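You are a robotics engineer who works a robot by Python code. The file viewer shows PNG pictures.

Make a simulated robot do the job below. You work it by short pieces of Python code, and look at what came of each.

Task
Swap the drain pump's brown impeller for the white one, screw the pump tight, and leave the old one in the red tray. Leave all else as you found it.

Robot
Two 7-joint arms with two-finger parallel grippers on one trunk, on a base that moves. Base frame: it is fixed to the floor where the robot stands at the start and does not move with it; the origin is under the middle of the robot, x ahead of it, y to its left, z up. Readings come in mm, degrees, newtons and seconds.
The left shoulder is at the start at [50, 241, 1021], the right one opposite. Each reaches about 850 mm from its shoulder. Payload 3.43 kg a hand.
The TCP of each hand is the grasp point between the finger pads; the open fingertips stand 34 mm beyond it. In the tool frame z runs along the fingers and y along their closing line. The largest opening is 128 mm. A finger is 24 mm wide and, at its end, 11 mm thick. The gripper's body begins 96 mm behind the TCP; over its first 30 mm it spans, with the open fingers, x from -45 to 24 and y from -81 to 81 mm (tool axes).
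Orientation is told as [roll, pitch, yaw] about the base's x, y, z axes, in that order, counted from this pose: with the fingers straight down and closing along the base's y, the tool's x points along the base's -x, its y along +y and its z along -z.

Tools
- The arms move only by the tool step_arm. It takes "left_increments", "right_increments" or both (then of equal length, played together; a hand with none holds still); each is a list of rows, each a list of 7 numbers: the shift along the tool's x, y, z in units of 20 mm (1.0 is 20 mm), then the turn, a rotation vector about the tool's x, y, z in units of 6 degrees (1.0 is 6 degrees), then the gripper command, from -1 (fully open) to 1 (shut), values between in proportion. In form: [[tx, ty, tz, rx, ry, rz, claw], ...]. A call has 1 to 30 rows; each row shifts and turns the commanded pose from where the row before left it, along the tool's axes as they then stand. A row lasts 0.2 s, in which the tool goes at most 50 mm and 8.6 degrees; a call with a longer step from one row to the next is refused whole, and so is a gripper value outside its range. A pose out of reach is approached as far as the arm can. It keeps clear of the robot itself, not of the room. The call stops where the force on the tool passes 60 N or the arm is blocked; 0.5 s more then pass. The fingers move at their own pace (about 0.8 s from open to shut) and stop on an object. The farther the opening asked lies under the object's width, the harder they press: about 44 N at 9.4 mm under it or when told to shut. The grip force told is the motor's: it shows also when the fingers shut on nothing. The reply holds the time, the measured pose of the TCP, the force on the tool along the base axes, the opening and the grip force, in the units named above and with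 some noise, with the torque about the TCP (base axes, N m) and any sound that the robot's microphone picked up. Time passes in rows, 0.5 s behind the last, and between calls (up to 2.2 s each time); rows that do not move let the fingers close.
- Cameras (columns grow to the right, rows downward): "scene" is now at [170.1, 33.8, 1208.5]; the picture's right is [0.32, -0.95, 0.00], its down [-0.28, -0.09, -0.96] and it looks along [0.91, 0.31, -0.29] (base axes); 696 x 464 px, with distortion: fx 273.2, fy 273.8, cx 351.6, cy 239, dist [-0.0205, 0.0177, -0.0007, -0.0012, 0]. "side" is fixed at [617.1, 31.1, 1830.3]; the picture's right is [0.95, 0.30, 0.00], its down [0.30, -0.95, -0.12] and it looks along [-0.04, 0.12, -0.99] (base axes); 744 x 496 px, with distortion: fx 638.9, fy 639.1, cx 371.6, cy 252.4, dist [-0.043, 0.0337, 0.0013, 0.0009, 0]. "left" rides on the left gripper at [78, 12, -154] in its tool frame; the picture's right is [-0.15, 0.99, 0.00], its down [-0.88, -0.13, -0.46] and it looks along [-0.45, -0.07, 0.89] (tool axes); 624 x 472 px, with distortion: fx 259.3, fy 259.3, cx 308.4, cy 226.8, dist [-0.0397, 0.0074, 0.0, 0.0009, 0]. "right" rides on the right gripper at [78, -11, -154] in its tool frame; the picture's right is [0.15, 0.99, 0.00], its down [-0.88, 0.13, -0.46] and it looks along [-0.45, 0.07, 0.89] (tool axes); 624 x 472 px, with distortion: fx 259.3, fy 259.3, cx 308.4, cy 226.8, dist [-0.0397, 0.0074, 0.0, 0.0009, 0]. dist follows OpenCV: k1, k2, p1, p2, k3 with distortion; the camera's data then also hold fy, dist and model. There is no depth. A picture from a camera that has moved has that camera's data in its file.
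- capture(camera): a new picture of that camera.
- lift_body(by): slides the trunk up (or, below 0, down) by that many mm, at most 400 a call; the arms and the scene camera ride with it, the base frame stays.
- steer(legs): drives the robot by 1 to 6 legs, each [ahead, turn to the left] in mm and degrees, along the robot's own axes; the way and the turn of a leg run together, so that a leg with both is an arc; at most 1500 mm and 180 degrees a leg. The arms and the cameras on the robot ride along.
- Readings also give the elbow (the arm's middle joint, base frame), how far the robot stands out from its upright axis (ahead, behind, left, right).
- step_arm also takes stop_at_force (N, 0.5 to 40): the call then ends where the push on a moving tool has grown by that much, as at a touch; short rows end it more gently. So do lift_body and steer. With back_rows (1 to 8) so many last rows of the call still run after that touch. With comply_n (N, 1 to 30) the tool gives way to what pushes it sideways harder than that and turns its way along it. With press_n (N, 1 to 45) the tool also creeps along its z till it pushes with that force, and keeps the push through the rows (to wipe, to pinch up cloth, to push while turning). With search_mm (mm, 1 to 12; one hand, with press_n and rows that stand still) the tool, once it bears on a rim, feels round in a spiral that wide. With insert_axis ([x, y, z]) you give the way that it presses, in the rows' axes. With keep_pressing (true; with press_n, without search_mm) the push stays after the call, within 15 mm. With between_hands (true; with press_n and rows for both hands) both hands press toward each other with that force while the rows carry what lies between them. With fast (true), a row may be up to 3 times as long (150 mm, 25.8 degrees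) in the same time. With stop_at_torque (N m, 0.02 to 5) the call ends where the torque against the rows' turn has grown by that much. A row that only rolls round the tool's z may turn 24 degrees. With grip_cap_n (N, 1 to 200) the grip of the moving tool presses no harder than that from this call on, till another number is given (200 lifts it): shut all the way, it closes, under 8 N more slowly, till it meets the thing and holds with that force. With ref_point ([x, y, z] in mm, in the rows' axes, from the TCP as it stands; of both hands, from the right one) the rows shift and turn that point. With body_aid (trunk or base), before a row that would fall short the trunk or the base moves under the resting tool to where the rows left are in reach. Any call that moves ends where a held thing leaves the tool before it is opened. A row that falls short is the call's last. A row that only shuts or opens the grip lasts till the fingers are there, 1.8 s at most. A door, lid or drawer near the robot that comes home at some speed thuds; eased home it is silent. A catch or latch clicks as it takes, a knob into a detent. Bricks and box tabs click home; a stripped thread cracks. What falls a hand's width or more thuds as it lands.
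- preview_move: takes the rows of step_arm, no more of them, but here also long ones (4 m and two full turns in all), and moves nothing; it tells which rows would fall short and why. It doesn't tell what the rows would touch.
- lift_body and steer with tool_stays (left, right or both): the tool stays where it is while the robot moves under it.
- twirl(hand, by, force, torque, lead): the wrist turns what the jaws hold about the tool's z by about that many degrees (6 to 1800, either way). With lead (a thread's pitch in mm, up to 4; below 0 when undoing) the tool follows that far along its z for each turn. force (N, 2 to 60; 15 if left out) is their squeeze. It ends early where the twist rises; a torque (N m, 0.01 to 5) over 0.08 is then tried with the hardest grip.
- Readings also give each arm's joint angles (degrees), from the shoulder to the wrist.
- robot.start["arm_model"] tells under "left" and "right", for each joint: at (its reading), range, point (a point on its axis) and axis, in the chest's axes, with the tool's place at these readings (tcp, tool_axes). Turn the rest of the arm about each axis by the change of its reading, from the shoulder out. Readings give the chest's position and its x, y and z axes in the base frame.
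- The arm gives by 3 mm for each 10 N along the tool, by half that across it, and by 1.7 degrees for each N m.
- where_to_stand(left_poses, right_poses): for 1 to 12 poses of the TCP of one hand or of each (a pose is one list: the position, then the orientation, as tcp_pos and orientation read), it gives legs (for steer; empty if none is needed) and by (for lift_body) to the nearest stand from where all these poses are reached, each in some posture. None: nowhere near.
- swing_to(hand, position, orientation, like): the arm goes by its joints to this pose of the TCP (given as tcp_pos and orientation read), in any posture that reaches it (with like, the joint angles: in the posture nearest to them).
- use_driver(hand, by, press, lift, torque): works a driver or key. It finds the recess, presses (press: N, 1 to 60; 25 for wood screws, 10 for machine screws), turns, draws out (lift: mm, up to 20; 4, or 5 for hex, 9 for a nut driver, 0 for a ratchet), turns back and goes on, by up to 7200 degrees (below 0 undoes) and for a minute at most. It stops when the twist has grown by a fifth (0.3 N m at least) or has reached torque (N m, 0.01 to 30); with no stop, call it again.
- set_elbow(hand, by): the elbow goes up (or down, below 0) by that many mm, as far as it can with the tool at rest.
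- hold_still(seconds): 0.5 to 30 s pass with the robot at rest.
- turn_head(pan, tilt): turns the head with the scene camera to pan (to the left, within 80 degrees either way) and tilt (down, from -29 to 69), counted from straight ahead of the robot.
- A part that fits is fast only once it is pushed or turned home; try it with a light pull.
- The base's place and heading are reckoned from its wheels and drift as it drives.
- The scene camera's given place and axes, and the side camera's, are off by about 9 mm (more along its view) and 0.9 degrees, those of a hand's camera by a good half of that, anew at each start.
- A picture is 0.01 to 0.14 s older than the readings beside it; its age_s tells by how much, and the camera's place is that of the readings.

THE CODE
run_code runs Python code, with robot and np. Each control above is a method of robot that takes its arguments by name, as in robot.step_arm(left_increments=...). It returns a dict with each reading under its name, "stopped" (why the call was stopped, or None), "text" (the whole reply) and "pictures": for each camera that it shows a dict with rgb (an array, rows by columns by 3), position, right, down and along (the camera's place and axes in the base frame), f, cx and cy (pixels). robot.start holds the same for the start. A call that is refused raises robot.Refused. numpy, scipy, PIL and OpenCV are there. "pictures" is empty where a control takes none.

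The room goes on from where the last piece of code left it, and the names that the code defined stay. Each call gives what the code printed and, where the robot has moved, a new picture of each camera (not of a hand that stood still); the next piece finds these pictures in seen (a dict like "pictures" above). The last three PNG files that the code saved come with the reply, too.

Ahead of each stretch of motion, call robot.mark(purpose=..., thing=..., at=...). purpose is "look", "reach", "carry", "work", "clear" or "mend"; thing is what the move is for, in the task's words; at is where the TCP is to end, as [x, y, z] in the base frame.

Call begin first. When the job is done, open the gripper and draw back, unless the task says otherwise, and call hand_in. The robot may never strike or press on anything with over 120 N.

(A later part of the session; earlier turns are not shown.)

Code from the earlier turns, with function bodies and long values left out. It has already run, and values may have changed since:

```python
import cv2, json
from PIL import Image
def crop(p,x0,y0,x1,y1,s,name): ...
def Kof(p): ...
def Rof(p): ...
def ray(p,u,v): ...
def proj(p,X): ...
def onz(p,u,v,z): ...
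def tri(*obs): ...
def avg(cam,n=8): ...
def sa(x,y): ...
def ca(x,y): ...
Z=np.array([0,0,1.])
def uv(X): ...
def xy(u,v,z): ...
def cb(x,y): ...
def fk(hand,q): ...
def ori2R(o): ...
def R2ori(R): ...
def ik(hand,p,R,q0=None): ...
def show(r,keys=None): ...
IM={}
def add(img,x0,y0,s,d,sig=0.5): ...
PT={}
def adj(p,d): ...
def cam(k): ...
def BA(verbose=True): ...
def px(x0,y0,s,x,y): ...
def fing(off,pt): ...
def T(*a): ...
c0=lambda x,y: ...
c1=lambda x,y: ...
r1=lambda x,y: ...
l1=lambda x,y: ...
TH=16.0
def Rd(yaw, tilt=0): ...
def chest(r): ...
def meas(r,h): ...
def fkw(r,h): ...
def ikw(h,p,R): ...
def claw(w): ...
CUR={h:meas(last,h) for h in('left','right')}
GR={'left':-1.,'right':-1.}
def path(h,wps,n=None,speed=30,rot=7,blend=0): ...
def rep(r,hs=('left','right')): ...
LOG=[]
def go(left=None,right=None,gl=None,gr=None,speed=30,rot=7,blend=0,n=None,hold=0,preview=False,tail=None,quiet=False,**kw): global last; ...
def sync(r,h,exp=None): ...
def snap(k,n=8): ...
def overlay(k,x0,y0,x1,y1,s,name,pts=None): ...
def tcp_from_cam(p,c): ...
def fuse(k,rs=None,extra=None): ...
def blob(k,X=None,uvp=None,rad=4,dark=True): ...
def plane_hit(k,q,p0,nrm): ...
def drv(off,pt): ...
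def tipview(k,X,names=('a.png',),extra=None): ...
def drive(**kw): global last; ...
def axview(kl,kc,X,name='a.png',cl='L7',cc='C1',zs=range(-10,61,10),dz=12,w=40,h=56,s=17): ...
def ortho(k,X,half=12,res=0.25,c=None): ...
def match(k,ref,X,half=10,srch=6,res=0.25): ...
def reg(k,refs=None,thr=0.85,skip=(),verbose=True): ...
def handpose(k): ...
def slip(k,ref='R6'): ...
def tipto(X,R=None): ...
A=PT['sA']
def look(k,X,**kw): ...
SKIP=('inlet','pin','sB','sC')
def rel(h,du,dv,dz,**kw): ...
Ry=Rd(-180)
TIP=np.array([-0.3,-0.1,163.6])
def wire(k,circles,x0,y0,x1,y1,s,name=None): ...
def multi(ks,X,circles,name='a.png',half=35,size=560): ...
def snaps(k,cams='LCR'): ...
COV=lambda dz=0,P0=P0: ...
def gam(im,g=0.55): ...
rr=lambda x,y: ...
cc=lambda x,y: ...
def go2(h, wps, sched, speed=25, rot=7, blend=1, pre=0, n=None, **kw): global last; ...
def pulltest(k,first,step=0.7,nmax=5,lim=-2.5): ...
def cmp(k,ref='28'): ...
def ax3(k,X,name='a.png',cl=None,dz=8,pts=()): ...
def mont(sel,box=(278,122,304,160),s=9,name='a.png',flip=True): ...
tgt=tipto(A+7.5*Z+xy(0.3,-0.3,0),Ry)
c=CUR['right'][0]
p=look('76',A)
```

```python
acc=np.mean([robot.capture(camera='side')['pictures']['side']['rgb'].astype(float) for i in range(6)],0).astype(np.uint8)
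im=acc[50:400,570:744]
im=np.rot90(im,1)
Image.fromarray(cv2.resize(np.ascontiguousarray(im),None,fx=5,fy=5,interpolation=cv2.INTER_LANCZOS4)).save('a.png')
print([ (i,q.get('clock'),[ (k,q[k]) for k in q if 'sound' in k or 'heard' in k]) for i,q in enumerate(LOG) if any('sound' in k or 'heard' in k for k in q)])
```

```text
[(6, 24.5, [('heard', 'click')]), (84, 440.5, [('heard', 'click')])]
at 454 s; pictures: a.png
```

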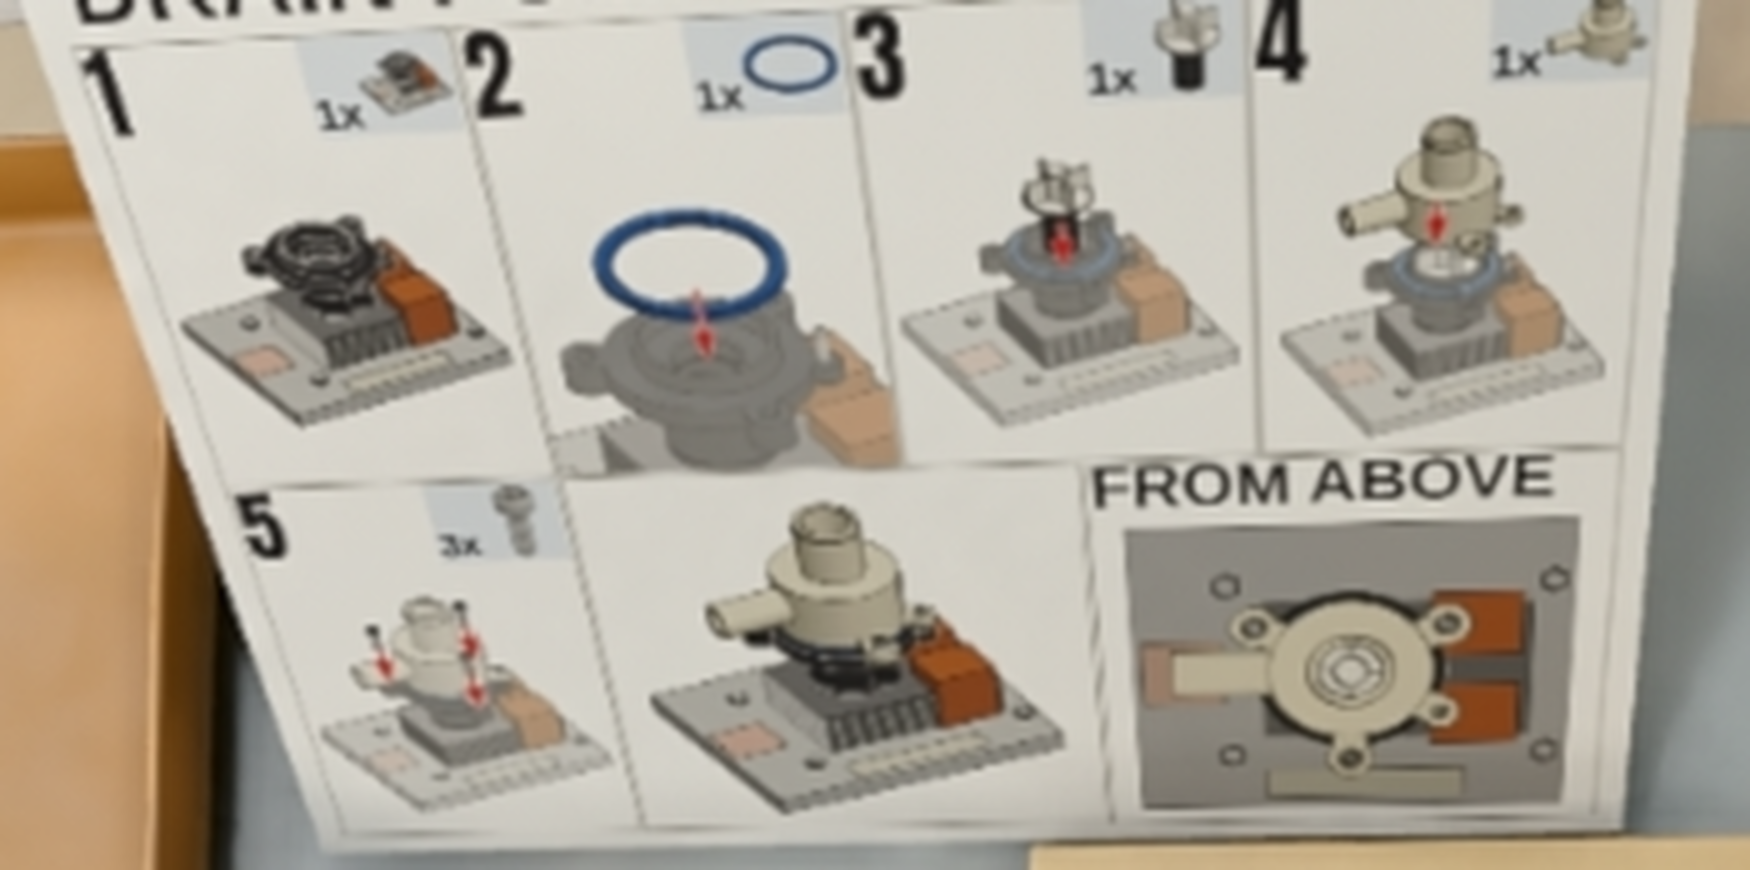

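```python
def ecc(ka,kb,box):
    x0,y0,x1,y1=box
    g=lambda k:cv2.cvtColor(IM[k]['rgb'],cv2.COLOR_RGB2GRAY).astype(np.float32)
    a=g(ka)[y0:y1,x0:x1]; W=np.array([[1,0,x0],[0,1,y0]],np.float32)
    try:
        cc,W=cv2.findTransformECC(a,g(kb),W,cv2.MOTION_TRANSLATION,(3,100,1e-6),None,3); return (W[:,2]-[x0,y0]).round(2),round(cc,3)
    except Exception as e: return None
boxes={'outlet':(309,106,336,128),'core':(286,58,343,90),'lugA':(282,124,303,134),'arrow':(296,24,328,52)}
for kb in ['L8','L10','L16','L20','L24','L25','L69','L70','L75','L76']:
    print(kb,{n:ecc('L7',kb,b) for n,b in boxes.items()})
mont(['L7','L25','L76'],box=(275,70,370,190),s=6)
```

```text
L8 {'outlet': (array([ 0.15, -0.1 ]), 0.995), 'core': (array([-0.31, -0.17]), 0.997), 'lugA': (array([ 0.1 , -0.04]), 0.997), 'arrow': (array([-0.18, -0.34]), 0.994)}
L10 {'outlet': (array([ 1.02, -0.03]), 0.991), 'core': (array([-0.2 , -0.08]), 0.998), 'lugA': (array([ 0.48, -0.01]), 0.997), 'arrow': (array([-0.1 , -0.16]), 0.996)}
L16 {'outlet': (array([1.16, 0.07]), 0.986), 'core': (array([-0.3 , -0.05]), 0.998), 'lugA': (array([ 0.4 , -0.02]), 0.997), 'arrow': (array([-0.18, -0.1 ]), 0.996)}
L20 {'outlet': (array([0.59, 2.17]), 0.975), 'core': (array([-0.33, -0.26]), 0.996), 'lugA': (array([0.45, 0.68]), 0.983), 'arrow': (array([-0.17, -0.43]), 0.993)}
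L24 {'outlet': (array([ 1.19, -0.4 ]), 0.984), 'core': (array([ 0.3 , -0.66]), 0.996), 'lugA': (array([ 0.73, -0.47]), 0.995), 'arrow': (array([ 0.51, -0.76]), 0.993)}
L25 {'outlet': (array([0.47, 0.02]), 0.99), 'core': (array([-0.26, -0.23]), 0.996), 'lugA': (array([ 0.17, -0.11]), 0.997), 'arrow': (array([-0.12, -0.41]), 0.993)}
L69 {'outlet': (array([-0.82,  0.5 ]), 0.99), 'core': (array([-0.9 ,  0.37]), 0.994), 'lugA': (array([-0.39,  0.19]), 0.995), 'arrow': (array([-1.17,  0.63]), 0.99)}
L70 {'outlet': (array([-0.8,  0.5]), 0.99), 'core': (array([-0.9 ,  0.35]), 0.993), 'lugA': (array([-0.39,  0.2 ]), 0.996), 'arrow': (array([-1.17,  0.63]), 0.989)}
L75 {'outlet': (array([-0.71,  0.36]), 0.988), 'core': (array([-1.03,  0.24]), 0.994), 'lugA': (array([-0.5 ,  0.05]), 0.996), 'arrow': (array([-1.23,  0.52]), 0.988)}
L76 {'outlet': (array([-0.63,  0.55]), 0.99), 'core': (array([-0.96,  0.43]), 0.993), 'lugA': (array([-0.47,  0.21]), 0.995), 'arrow': (array([-1.19,  0.67]), 0.989)}
at 454 s; pictures: a.png
```

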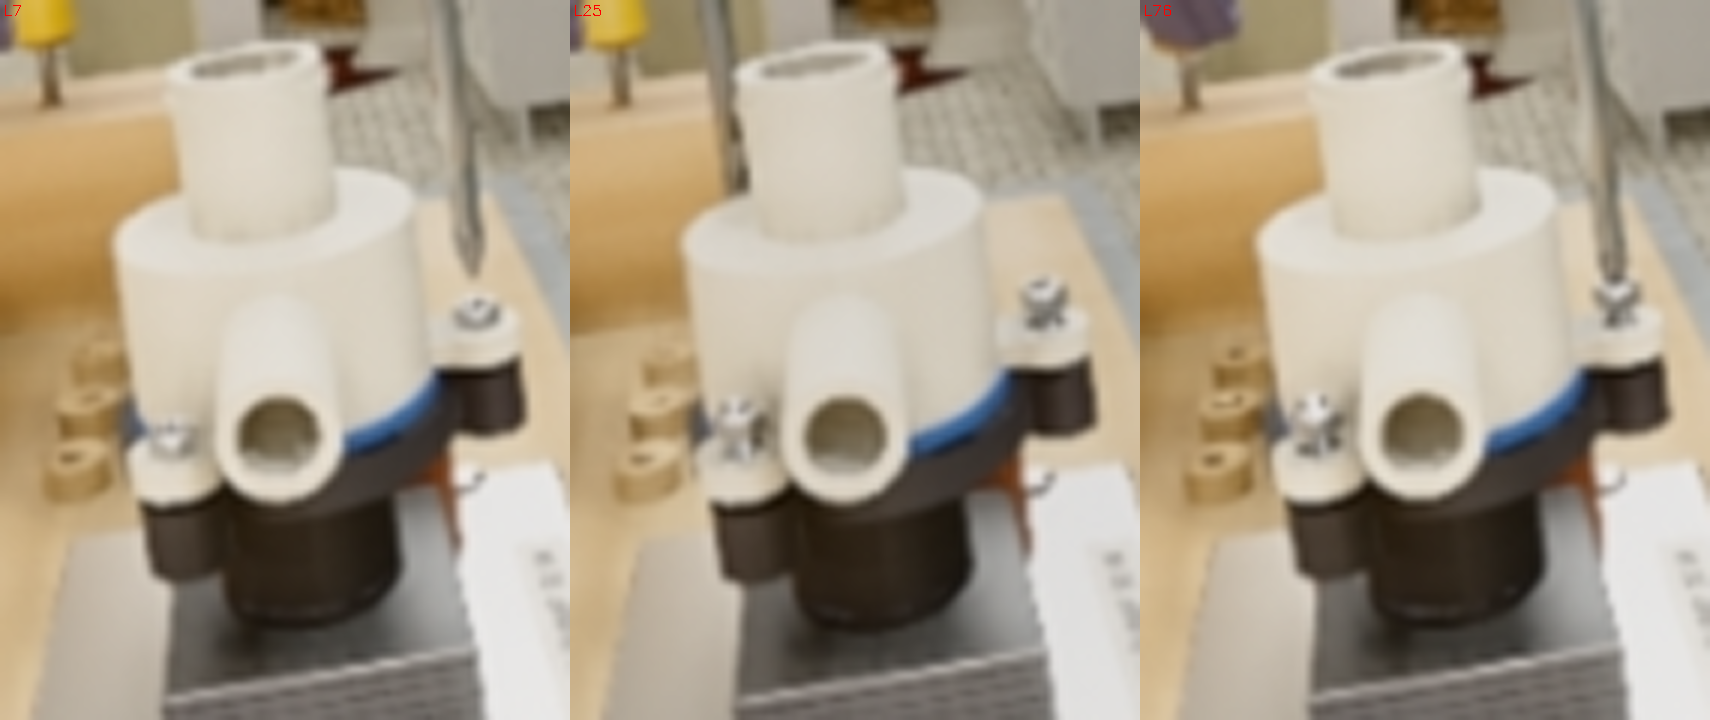

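```python
for i,q in enumerate(LOG[:32]):
    ex={k:q[k] for k in q if k not in robot.start and k!='pictures' and 'joints allow' not in k and 'left_mean' not in k}
    print(i,q.get('clock'),uv(q['right_tcp_pos']),uv(q['right_force']),uv(q['right_ft_torque']),ex)
print(LOG[9]['text'])
```

```text
0 12.6 [ 858.57 -482.39 1105.  ] [-0.19  0.06  0.2 ] [0.02 0.01 0.02] {}
1 14.1 [ 858.04 -480.67 1001.1 ] [-0.17 -0.57  0.4 ] [-0.01  0.01  0.02] {}
2 15.5 [ 858.   -480.44 1001.1 ] [-0.65 -0.43 -0.3 ] [-0.03 -0.02  0.01] {'right_mean force': [-0.09, 0.08, 0.23]}
3 17.2 [ 860.09 -479.4  1101.5 ] [ 0.15 -0.88 -4.1 ] [ 0.01 -0.   -0.04] {}
4 21.3 [ 658.63 -200.63 1114.1 ] [ 1.22 -0.47 -2.8 ] [0.   0.   0.01] {}
5 22.8 [ 658.73 -200.65 1113.9 ] [-0.34  0.62 -4.  ] [-0.05 -0.02 -0.01] {}
6 24.5 [ 658.73 -200.65 1113.9 ] [ 1.24 -0.06 -3.  ] [ 0.   -0.06  0.  ] {'heard': 'click'}
7 26.1 [ 658.63 -200.63 1113.9 ] [ 1.01  0.22 -2.8 ] [-0.01 -0.02 -0.02] {}
8 27.2 [ 654.46 -196.77 1084.9 ] [-0.14  0.56 -3.6 ] [ 0.   -0.02  0.03] {}
9 107.7 [ 655.9  -198.25 1082.5 ] [-1.56  0.36 -2.8 ] [-0.03  0.17  0.04] {'turned': 0.0}
10 199.4 [ 657.74 -198.38 1082.6 ] [-0.46 -0.49 -3.7 ] [0.05 0.08 0.  ] {'turned': 0.0}
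11 201.1 [ 657.94 -198.75 1091.1 ] [-0.51  0.05 -3.3 ] [ 0.05 -0.02  0.01] {}
12 204.0 [ 656.92 -197.61 1082.6 ] [ 0.67 -0.2  -2.7 ] [-0.1  -0.03  0.  ] {'right_mean force': [0.79, -0.27, -2.25]}
13 205.1 [ 657.32 -198.04 1081.7 ] [-0.46  0.55 -1.9 ] [-0.04 -0.01  0.03] {'right_mean force': [0.34, -0.36, -2.13]}
14 207.8 [ 656.02 -198.91 1092.3 ] [ 0.16 -1.2  -3.6 ] [-0.03  0.01  0.  ] {}
15 208.5 [ 656.44 -198.2  1090.6 ] [-0.31  0.72 -2.1 ] [-0.05 -0.02  0.01] {}
16 302.4 [ 658.24 -199.15 1082.7 ] [-0.66 -0.12 -2.8 ] [0.07 0.02 0.  ] {'turned': 0.0}
17 303.9 [ 656.51 -200.41 1094.2 ] [-0.15 -0.16 -3.2 ] [ 0.05  0.03 -0.02] {}
18 308.4 [ 713.52 -167.73 1085.7 ] [ 0.16 -0.15 -3.5 ] [-0.01 -0.02 -0.04] {}
19 310.5 [ 713.72 -165.29 1078.6 ] [ 0.55 -0.27 -1.7 ] [-0.1   0.04  0.04] {'stopped in row 8 (right hand)': "the force on the tool changed by as much as was asked; the commanded pose now lies on the row's line, as far along as the tool got"}
20 313.1 [ 713.51 -165.65 1082.6 ] [-0.59 -2.33 15.1 ] [-0.22  0.11 -0.02] {'right_mean force': [-0.58, -1.83, 14.3]}
21 316.8 [ 713.48 -165.43 1082.8 ] [ 0.15 -0.88 10.9 ] [-0.14  0.07 -0.02] {'right_mean force': [-0.39, -0.66, 10.46]}
22 319.3 [ 716.75 -167.03 1090.3 ] [ 0.16 -0.15 -2.7 ] [ 0.01 -0.01  0.01] {}
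23 322.1 [ 712.49 -231.39 1083.3 ] [-0.72 -0.31 -3.3 ] [ 0.    0.04 -0.02] {}
24 324.0 [ 712.5  -232.75 1078.5 ] [-0.57  0.17 -2.5 ] [0.07 0.08 0.  ] {'stopped in row 7 (right hand)': "the force on the tool changed by as much as was asked; the commanded pose now lies on the row's line, as far along as the tool got"}
25 327.2 [ 712.62 -231.64 1081.7 ] [ 0.58 -1.22  9.8 ] [-0.17  0.04  0.02] {'right_mean force': [-0.1, -1.1, 12.67]}
26 330.9 [ 713.07 -231.88 1082.4 ] [-0.68  0.52 12.1 ] [-0.01  0.08  0.  ] {'right_mean force': [-0.44, -0.08, 11.01]}
27 333.6 [ 713.48 -233.67 1088.6 ] [-0.26  0.18 -2.8 ] [0. 0. 0.] {}
28 337.4 [ 661.3  -447.89 1082.7 ] [ 0.27 -0.5  -2.7 ] [ 0.03  0.   -0.01] {}
29 338.9 [ 661.4  -447.92 1082.8 ] [ 1.17  0.07 -3.9 ] [ 0.03 -0.02  0.02] {}
30 340.7 [ 661.43 -447.83 1082.7 ] [ 0.11 -0.34 -4.  ] [ 0.02 -0.02  0.02] {'right_mean force': [0.1, 0.14, -3.04]}
31 342.7 [ 661.43 -447.83 1082.7 ] [-0.46 -0.49 -2.8 ] [ 0.   -0.03  0.01] {}
clock: 107.7
left_tcp_pos: [667.3, 114.2, 1024.7]
left_orientation: [0.2, -60.0, -74.1]
left_force: [0.2, 0.2, 0.3]
left_ft_torque: [0.01, -0.02, -0.01]
left_grip_width: 96.2
left_finger_force: 0.1
left_joint angles: [79.9, 79.9, -84.3, 117.7, 141.7, -56.1, -71.5]
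left_elbow: [322.1, 402.9, 1158.8]
right_tcp_pos: [685.2, -2.6, 1082.5]
right_orientation: [0.0, -0.2, -164.2]
right_force: [-1.6, -0.1, -2.8]
right_ft_torque: [-0.08, 0.15, 0.04]
right_grip_width: 41.7
right_finger_force: 44.1
right_joint angles: [136.1, 0.5, -112.0, 92.3, -42.0, 73.6, 75.2]
right_elbow: [677.2, -294.3, 1388.4]
trunk travel left (down, up): [-342.0, 59.0]
robot x, y, heading: [354.6, -154.4, 16.0]
stands out: [459.0, 280.0, 605.0, 299.0]
chest position: [356.3, -151.4, 1170.7]
chest axes: [[0.9615, 0.2749, -0.0001], [-0.2749, 0.9615, 0.0], [0.0001, 0.0, 1.0]]
head pan, tilt: [-8.1, 48.0]
turned: 0.0
stopped: it comes no further out
at 454 s; pictures: none, as the robot has not moved
```

```python
CUR['right']=(p[0].copy(),CUR['right'][1])
robot.mark(purpose='work',thing='near pump screw, screw it tight',at=tipto(A-1.3*Z,Ry)[0].tolist())
def brief(r): print(r['clock'],r['stopped'],uv(r['right_tcp_pos']),'fk',uv(fkw(r,'right')[0]),np.array(r['right_orientation'])-[0,0,TH],'F',uv(r['right_force']),'T',uv(r['right_ft_torque']),r.get('heard'))
for i in range(3):
    r=rel('right',0.2 if i==0 else 0,-0.5 if i==0 else 0,0,n=1,hold=5 if i==0 else 1,press_n=15,quiet=True); brief(r)
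    if r.get('heard') or abs(r['right_ft_torque'][2])>0.15 or r['stopped']: break
p=look('77',A)
ax3('77',A,name='b.png',pts=[p[0]+p[1]@TIP])
mont(['L7','L11','L25','L75','L76','L77'],s=11)
```

```text
455.6 None [ 655.15 -197.6  1081.  ] fk [ 656.23 -198.07 1081.31] [   0.     0.1 -180. ] F [ 0.6  -0.08  9.2 ] T [-0.17  0.06  0.04] None
456.2 None [ 655.62 -198.48 1081.8 ] fk [ 655.85 -198.29 1080.15] [   0.     0.1 -180. ] F [-1.32 -0.23 11.7 ] T [-0.21  0.08  0.01] None
456.8 None [ 655.92 -197.83 1081.2 ] fk [ 655.76 -197.61 1079.3 ] [   0.     0.1 -180. ] F [-0.73 -1.76 10.6 ] T [-0.22  0.14 -0.01] None
R77 [ 0.61  0.03 -0.21 -0.01  0.03  0.13] {'h1': [-0.2, -0.1], 'h2': [0.1, -0.0], 'h3': [-0.1, 0.1], 'p_fl': [-0.0, -0.3], 'p_fr': [0.2, -0.1], 'p_nl': [0.2, -0.0], 'p_nr': [-0.1, 0.3], 'b_nl': [-0.0, 0.1], 'b_nr': [-0.0, 0.1], 'arrow': [0.1, 0.1]}
tcp [ 656.15 -198.58 1080.17] [   0.07    0.1  -180.07] tip-X [-0.46  0.28  0.4 ]
L77 origin 271 120 scale 17 width 680
C77 origin 266 282 scale 17 width 680
L77 origin 277 122 scale 15 width 450; C77 origin 271 290 scale 15 width 450; R77 origin 288 145 scale 15 width 450;
at 457 s; pictures: scene, right, side, b.png, a.png
```

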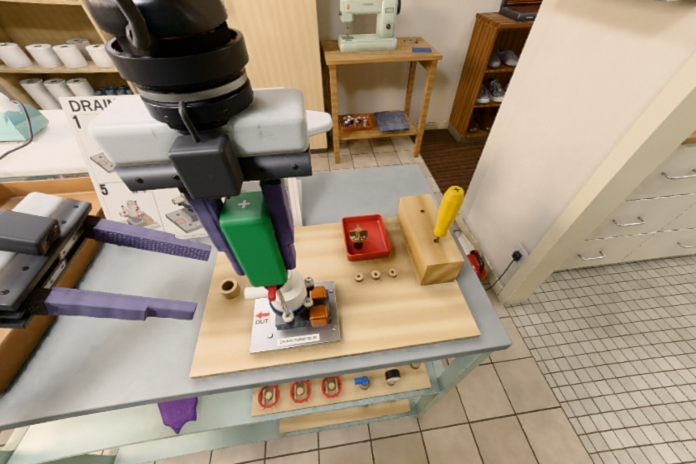

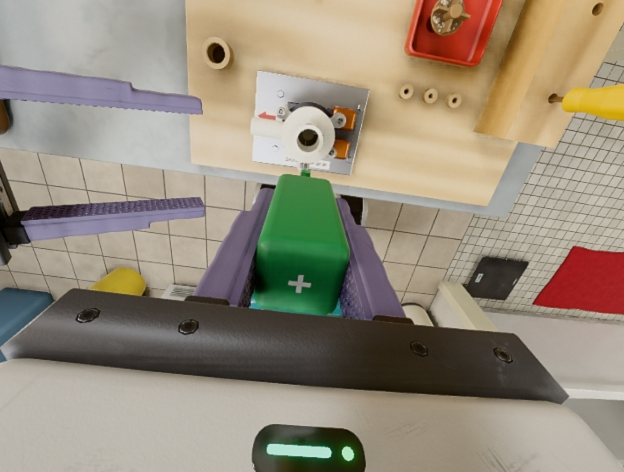

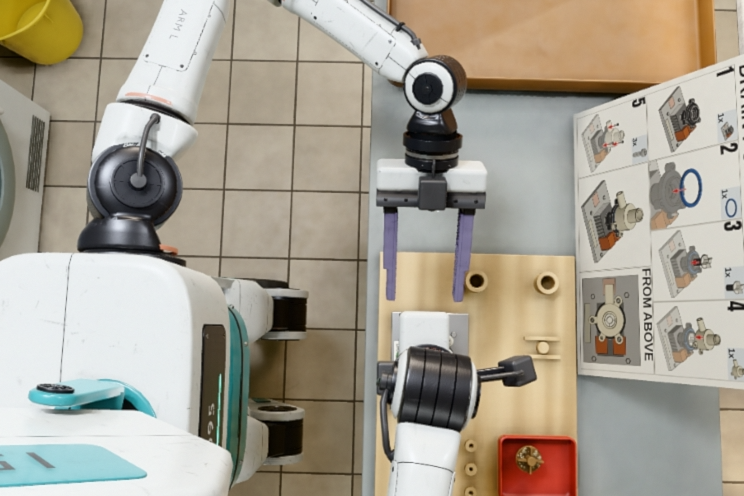

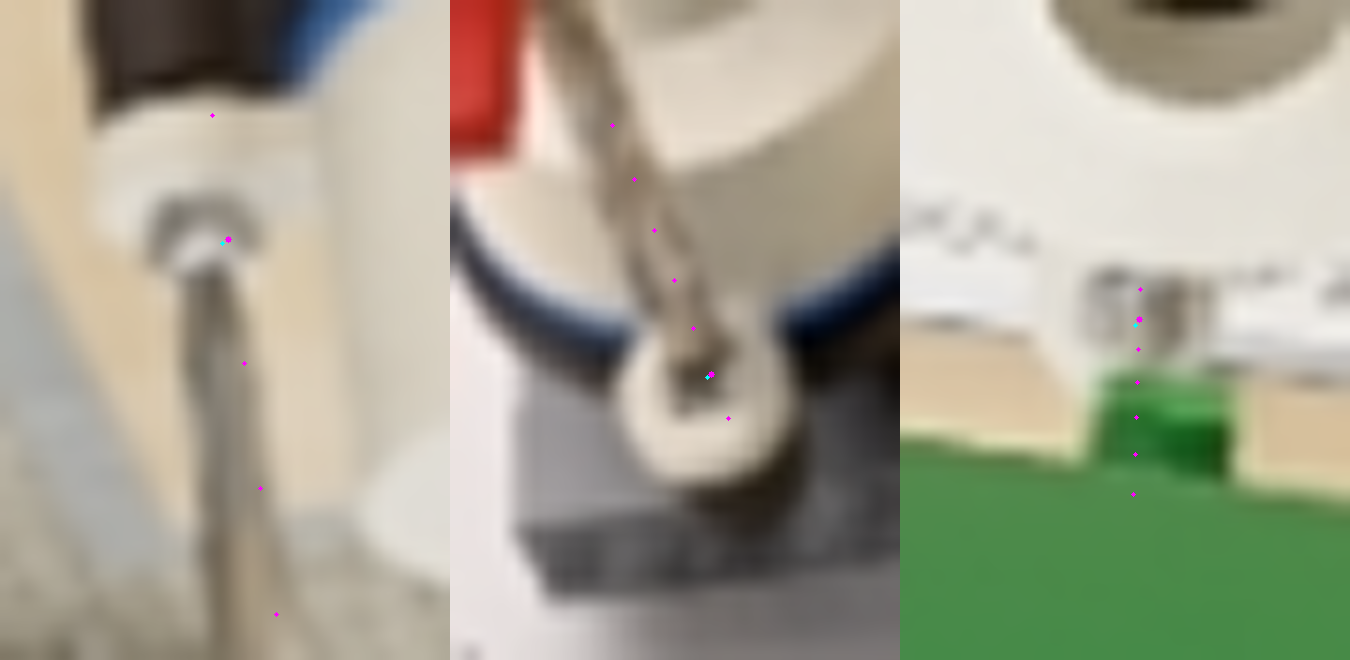

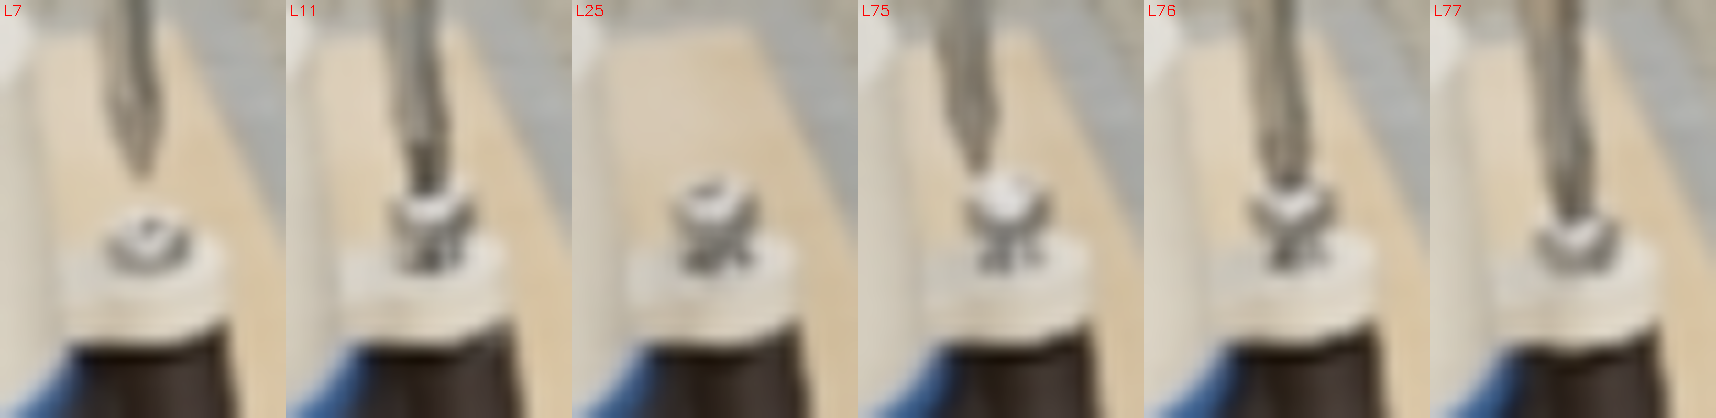

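```python
for i in range(5):
    r=rel('right',0,0,0,n=1,hold=1,press_n=17,quiet=True); brief(r)
    if r.get('heard') or abs(r['right_ft_torque'][2])>0.15 or r['stopped']: break
print(r['text'][-300:])
p=look('78',A)
mont(['L7','L11','L25','L76','L77','L78'],s=11)
```

```text
460.1 None [ 655.57 -196.9  1078.9 ] fk [ 655.7  -198.   1076.21] [   0.     0.2 -178.6] F [ 1.13 -1.8  11.1 ] T [0.02 0.1  0.71] click

trunk travel left (down, up): [-343.0, 58.0]
robot x, y, heading: [354.6, -154.4, 16.0]
stands out: [457.0, 280.0, 607.0, 298.0]
chest position: [355.4, -152.7, 1171.1]
chest axes: [[0.9615, 0.275, 0.0008], [-0.275, 0.9615, 0.0003], [-0.0007, -0.0005, 1.0]]
head pan, tilt: [-8.1, 48.0]
heard: click
R78 [ 0.85  0.26  0.14 -0.01 -0.09  0.6 ] {'h1': [0.1, 0.0], 'h2': [0.1, 0.4], 'h3': [-0.1, -0.0], 'p_fl': [0.0, -0.2], 'p_fr': [0.3, 0.3], 'p_nl': [0.2, 0.1], 'p_nr': [-0.2, -0.1], 'b_nl': [-0.3, 0.1], 'b_nr': [-0.1, -0.2], 'arrow': [0.1, -0.3]}
tcp [ 655.59 -198.06 1077.38] [   0.19    0.24 -179.13] tip-X [-0.62  0.48 -2.39]
L78 origin 271 120 scale 17 width 680
C78 origin 266 282 scale 17 width 680
at 460 s; pictures: scene, side, a.png
```

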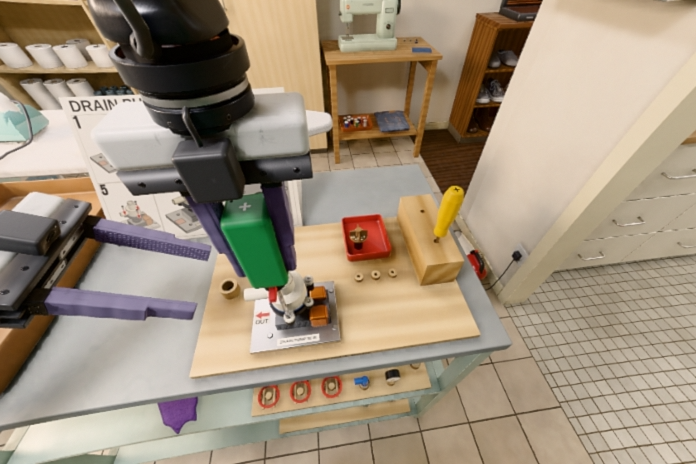

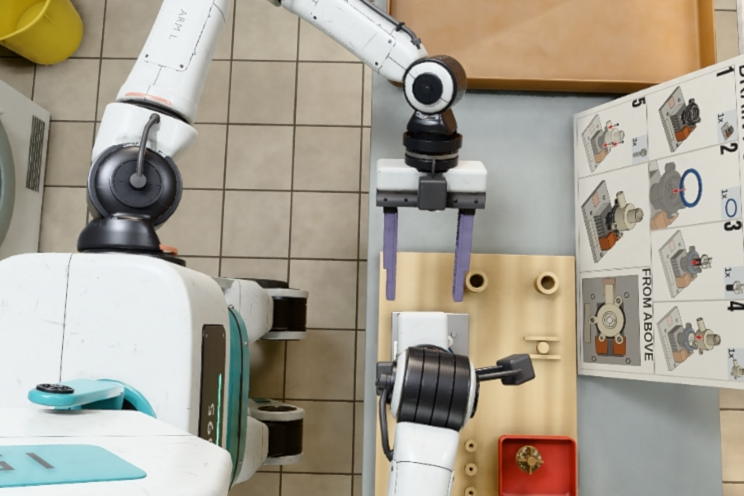

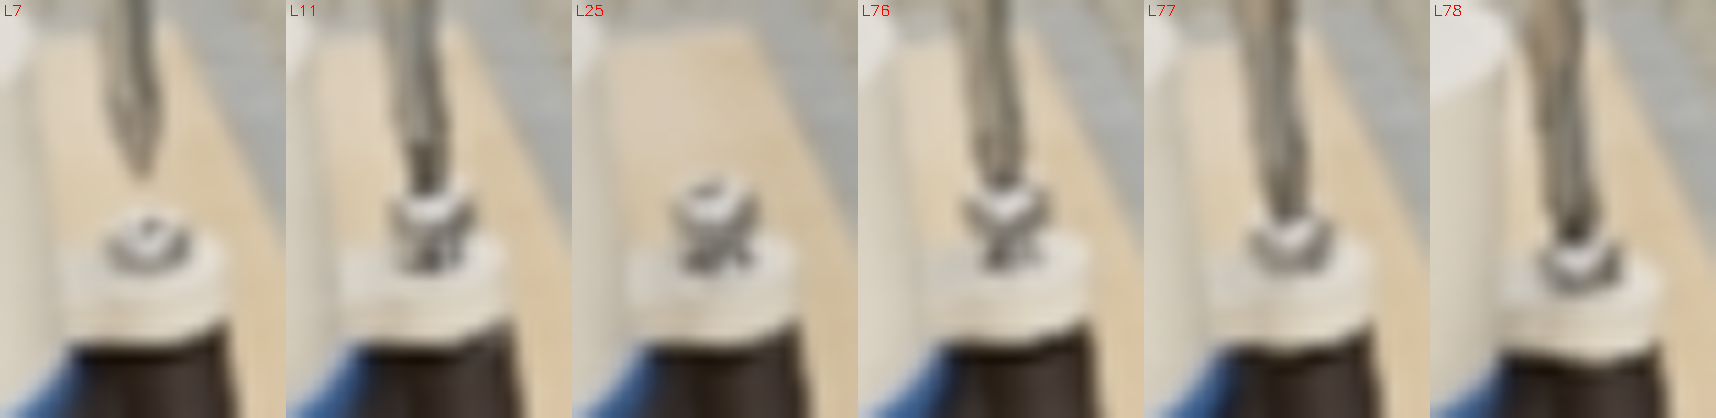

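```python
snaps('79','LCR')
for kb in ['L77','L78','L79']:
    print(kb,{n:ecc('L7',kb,b) for n,b in boxes.items()})
mont(['L20','L77','L79'],box=(275,70,370,190),s=6)
mont(['C7','C77','C79'],box=(240,265,330,345),s=6,name='b.png',flip=False)
mont(['R77','R79'],box=(245,90,360,185),s=7,name='c.png',flip=False)
```

```text
L77 {'outlet': (array([-0.14, -0.13]), 0.992), 'core': (array([-0.64, -0.17]), 0.994), 'lugA': (array([ 0.01, -0.35]), 0.996), 'arrow': (array([-0.74,  0.04]), 0.991)}
L78 {'outlet': (array([-4.09,  4.53]), 0.955), 'core': (array([-0.67, -0.47]), 0.994), 'lugA': (array([ 0.5 , -1.41]), 0.968), 'arrow': (array([-0.81, -0.23]), 0.991)}
L79 {'outlet': (array([-4.1 ,  4.53]), 0.955), 'core': (array([-0.67, -0.48]), 0.994), 'lugA': (array([ 0.54, -1.42]), 0.968), 'arrow': (array([-0.81, -0.22]), 0.991)}
at 460 s; pictures: a.png, b.png, c.png
```

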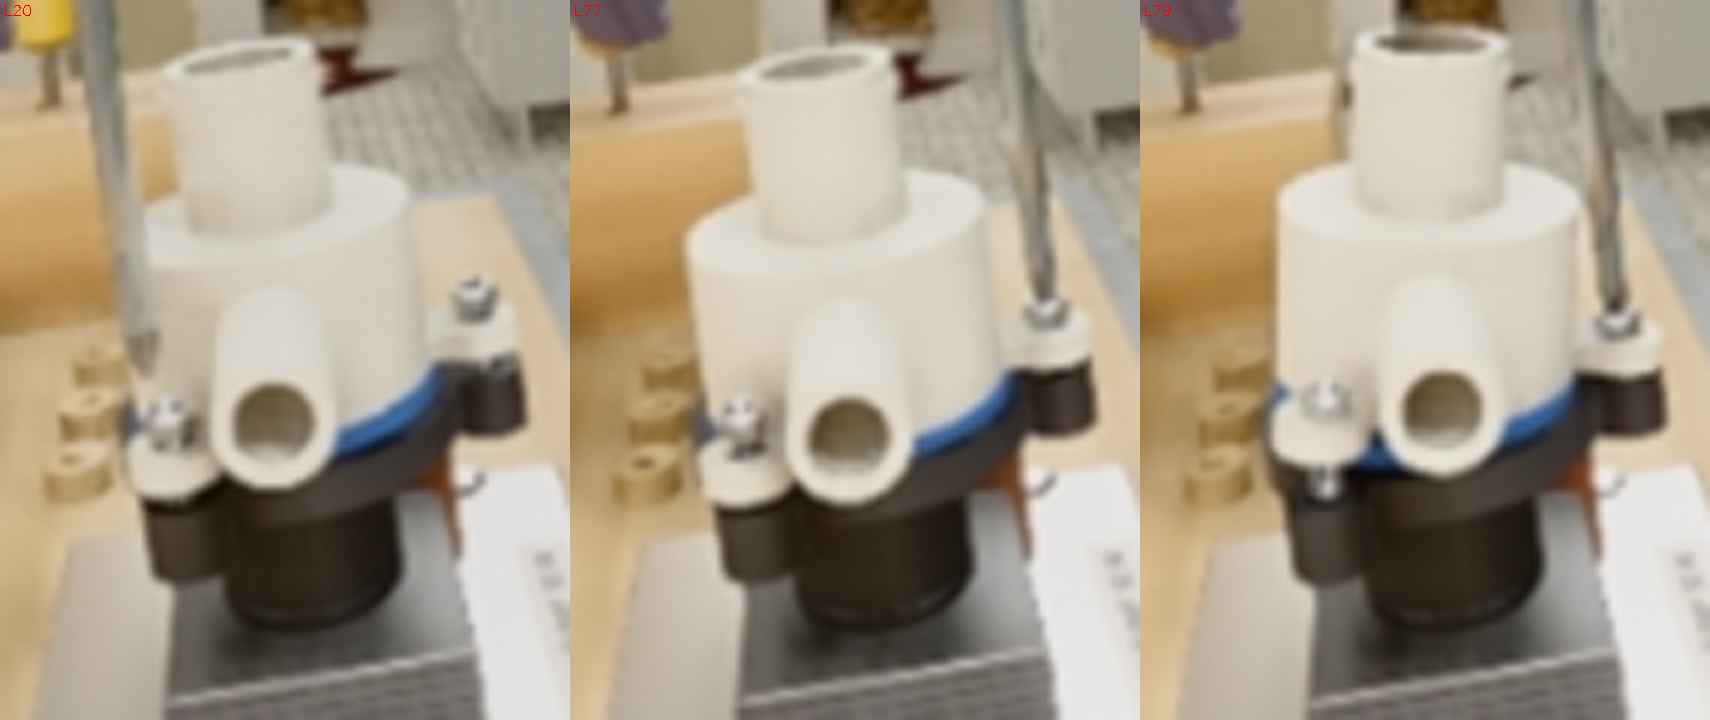

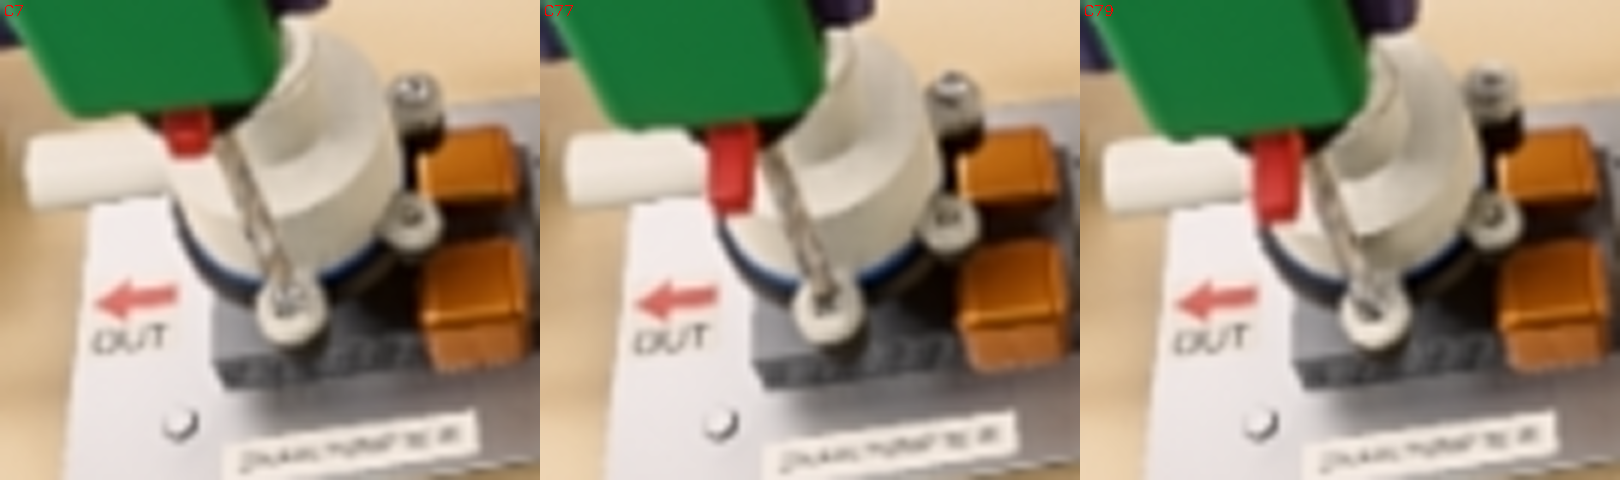

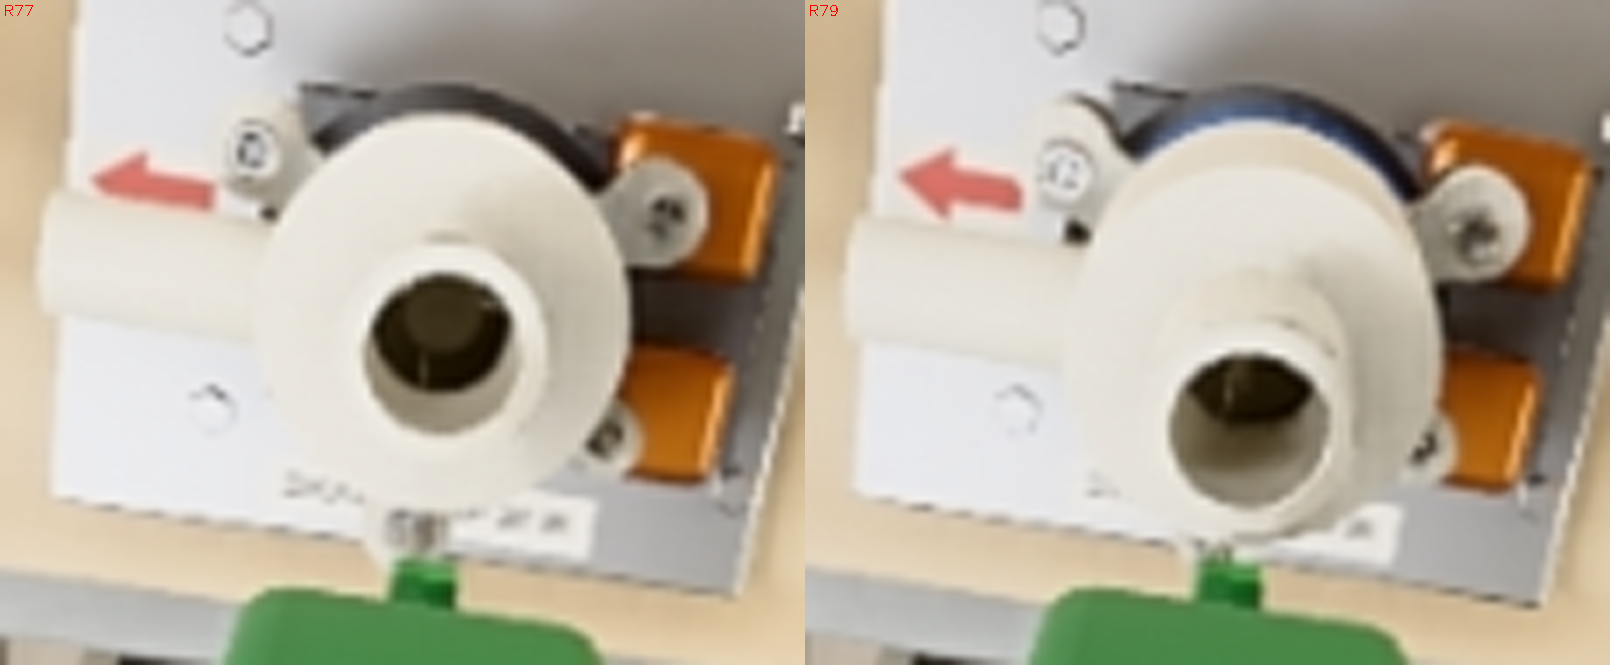

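```python
CUR['right']=(p[0].copy(),CUR['right'][1])
print(R2ori(CUR['right'][1])-[0,0,TH])
robot.mark(purpose='mend',thing='cocked pump cover: lift the driver off the near screw',at=(p[0]+36.5*Z).tolist())
r=rel('right',0,0,41.5,n=3)
for i in [3,4,5,6,7,8,81,82,83,84,85,86]:
    q=LOG[i]; print(i,q['clock'],'L',uv(q['left_tcp_pos']),np.array(q['left_orientation'])-[0,0,TH],q['left_grip_width'],uv(q['left_force']),'R',uv(q['right_tcp_pos']),q.get('heard'),q['stopped'])
```

```text
[   0.     0.2 -178.6]
t 461.1 stopped: None chest [ 298.74 -246.1  1171.3 ]
  right [ 657.21 -197.7  1112.6 ] fk [ 657.52 -197.09 1111.45] cur [ 657.21 -197.7  1112.6 ] [  -0.1   -0.1 -180. ] F [ 0.35 -0.21 -2.5 ] T [0.01 0.01 0.04] w 41.7 43.7 [ 130.    3. -101.   90.  -50.   84.   80.]
   right joints allow a turn about the tool's z of : [120.0, -260.0]
3 17.2 L [ 691.28  -48.41 1227.1 ] [ 0.   0.  -0.1] 127.8 [ 0.33 -0.31  0.2 ] R [ 860.09 -479.4  1101.5 ] None None
4 21.3 L [ 657.61  -86.79 1035.8 ] [  0.  -60.4 -90. ] 96.2 [-0.56 -0.14 -0.7 ] R [ 658.63 -200.63 1114.1 ] None None
5 22.8 L [ 668.77 -187.27 1059.9 ] [  0.  -59.9 -90.1] 96.2 [ 0.12 -0.66  0.  ] R [ 658.73 -200.65 1113.9 ] None None
6 24.5 L [ 686.48 -187.01 1060.5 ] [ -0.1 -59.9 -90. ] 96.2 [ 0.07 -0.12  0.5 ] R [ 658.73 -200.65 1113.9 ] click None
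7 26.1 L [ 671.94  -80.73 1024.4 ] [  0.1 -60.2 -90. ] 96.2 [-0.12 -0.07  0.8 ] R [ 658.63 -200.63 1113.9 ] None None
8 27.2 L [ 671.99  -81.27 1024.4 ] [  0.2 -60.  -90.1] 96.2 [-0.34 -0.11 -0.2 ] R [ 654.46 -196.77 1084.9 ] None None
81 434.0 L [ 693.64 -201.15 1012.6 ] [ -0.2   0.2 -90.4] 74.4 [-0.71  0.42  0.2 ] R [ 661.67 -447.38 1082.1 ] None None
82 436.8 L [ 660.04 -186.12 1059.2 ] [  0.6 -59.7 -90.9] 74.4 [-0.23  0.28  0.8 ] R [ 656.85 -290.98 1115.4 ] None None
83 438.4 L [ 660.19 -185.96 1059.  ] [  0.5 -59.6 -90.8] 74.4 [1.02 0.63 0.4 ] R [ 656.63 -198.25 1113.8 ] None None
84 440.5 L [ 640.79 -187.69 1059.4 ] [  0.4 -60.1 -90.5] 74.4 [-0.11  0.34  0.2 ] R [ 656.73 -198.6  1113.9 ] click None
85 442.2 L [ 673.65  -79.88 1024.5 ] [  0.4 -60.2 -90.6] 74.4 [ 0.26 -0.18  0.2 ] R [ 656.71 -198.69 1113.9 ] None None
86 443.5 L [ 673.54  -80.27 1024.2 ] [  0.4 -60.1 -90.5] 74.4 [0.39 0.61 0.7 ] R [ 658.71 -203.88 1088.1 ] None None
at 461 s; pictures: scene, right, side
```

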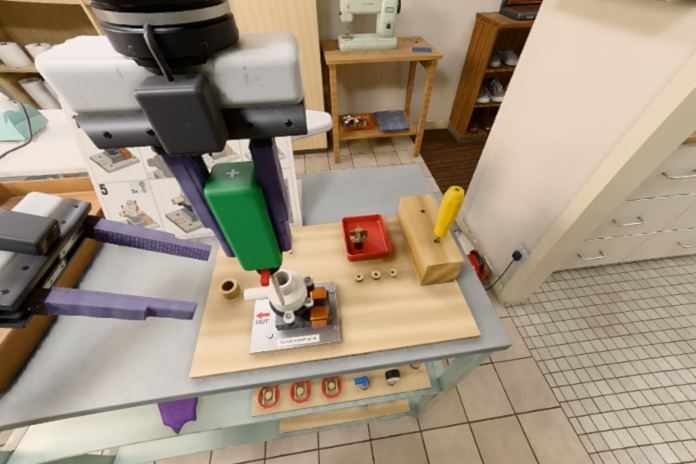

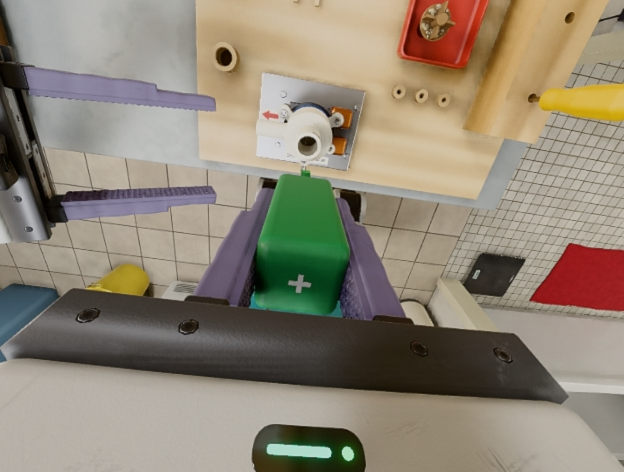

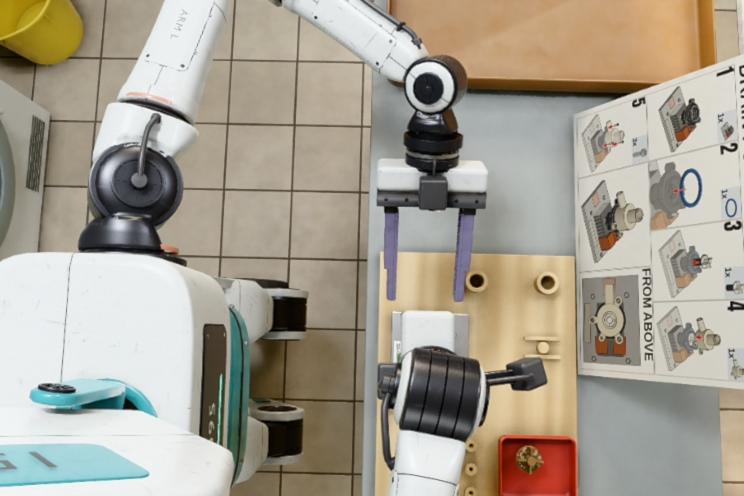

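```python
snaps('80','LCR')
print({n:ecc('L7','L80',b) for n,b in boxes.items()})
mont(['L76','L79','L80'],box=(275,70,370,190),s=6)
mont(['C76','C79','C80'],box=(240,255,330,345),s=6,name='b.png',flip=False)
p=reg('R80',skip=SKIP+('impd',)); print(uv(p[0]),R2ori(p[1])-[0,0,TH]); slip('R80'); slip('R70')
print(uv(CUR['left'][0]),R2ori(CUR['left'][1])-[0,0,TH],GR)
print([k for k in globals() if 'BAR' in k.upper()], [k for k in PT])
```

```text
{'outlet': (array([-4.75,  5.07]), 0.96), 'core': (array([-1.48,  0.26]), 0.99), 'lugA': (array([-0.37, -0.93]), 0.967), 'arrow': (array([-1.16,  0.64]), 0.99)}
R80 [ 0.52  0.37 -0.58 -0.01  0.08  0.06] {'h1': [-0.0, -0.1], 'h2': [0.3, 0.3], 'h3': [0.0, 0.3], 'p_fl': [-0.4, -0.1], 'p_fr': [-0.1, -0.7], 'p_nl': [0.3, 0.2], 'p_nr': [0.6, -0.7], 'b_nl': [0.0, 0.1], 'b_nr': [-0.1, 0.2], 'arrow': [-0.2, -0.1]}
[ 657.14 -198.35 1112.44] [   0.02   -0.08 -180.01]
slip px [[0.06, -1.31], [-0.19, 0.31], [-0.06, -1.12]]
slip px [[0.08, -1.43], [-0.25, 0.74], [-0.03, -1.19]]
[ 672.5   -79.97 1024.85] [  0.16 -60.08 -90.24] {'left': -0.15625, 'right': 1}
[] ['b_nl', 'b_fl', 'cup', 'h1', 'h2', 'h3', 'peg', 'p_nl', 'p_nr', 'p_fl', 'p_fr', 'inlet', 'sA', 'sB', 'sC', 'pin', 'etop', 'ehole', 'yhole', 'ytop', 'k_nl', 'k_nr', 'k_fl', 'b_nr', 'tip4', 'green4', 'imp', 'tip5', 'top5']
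at 461 s; pictures: a.png, b.png
```

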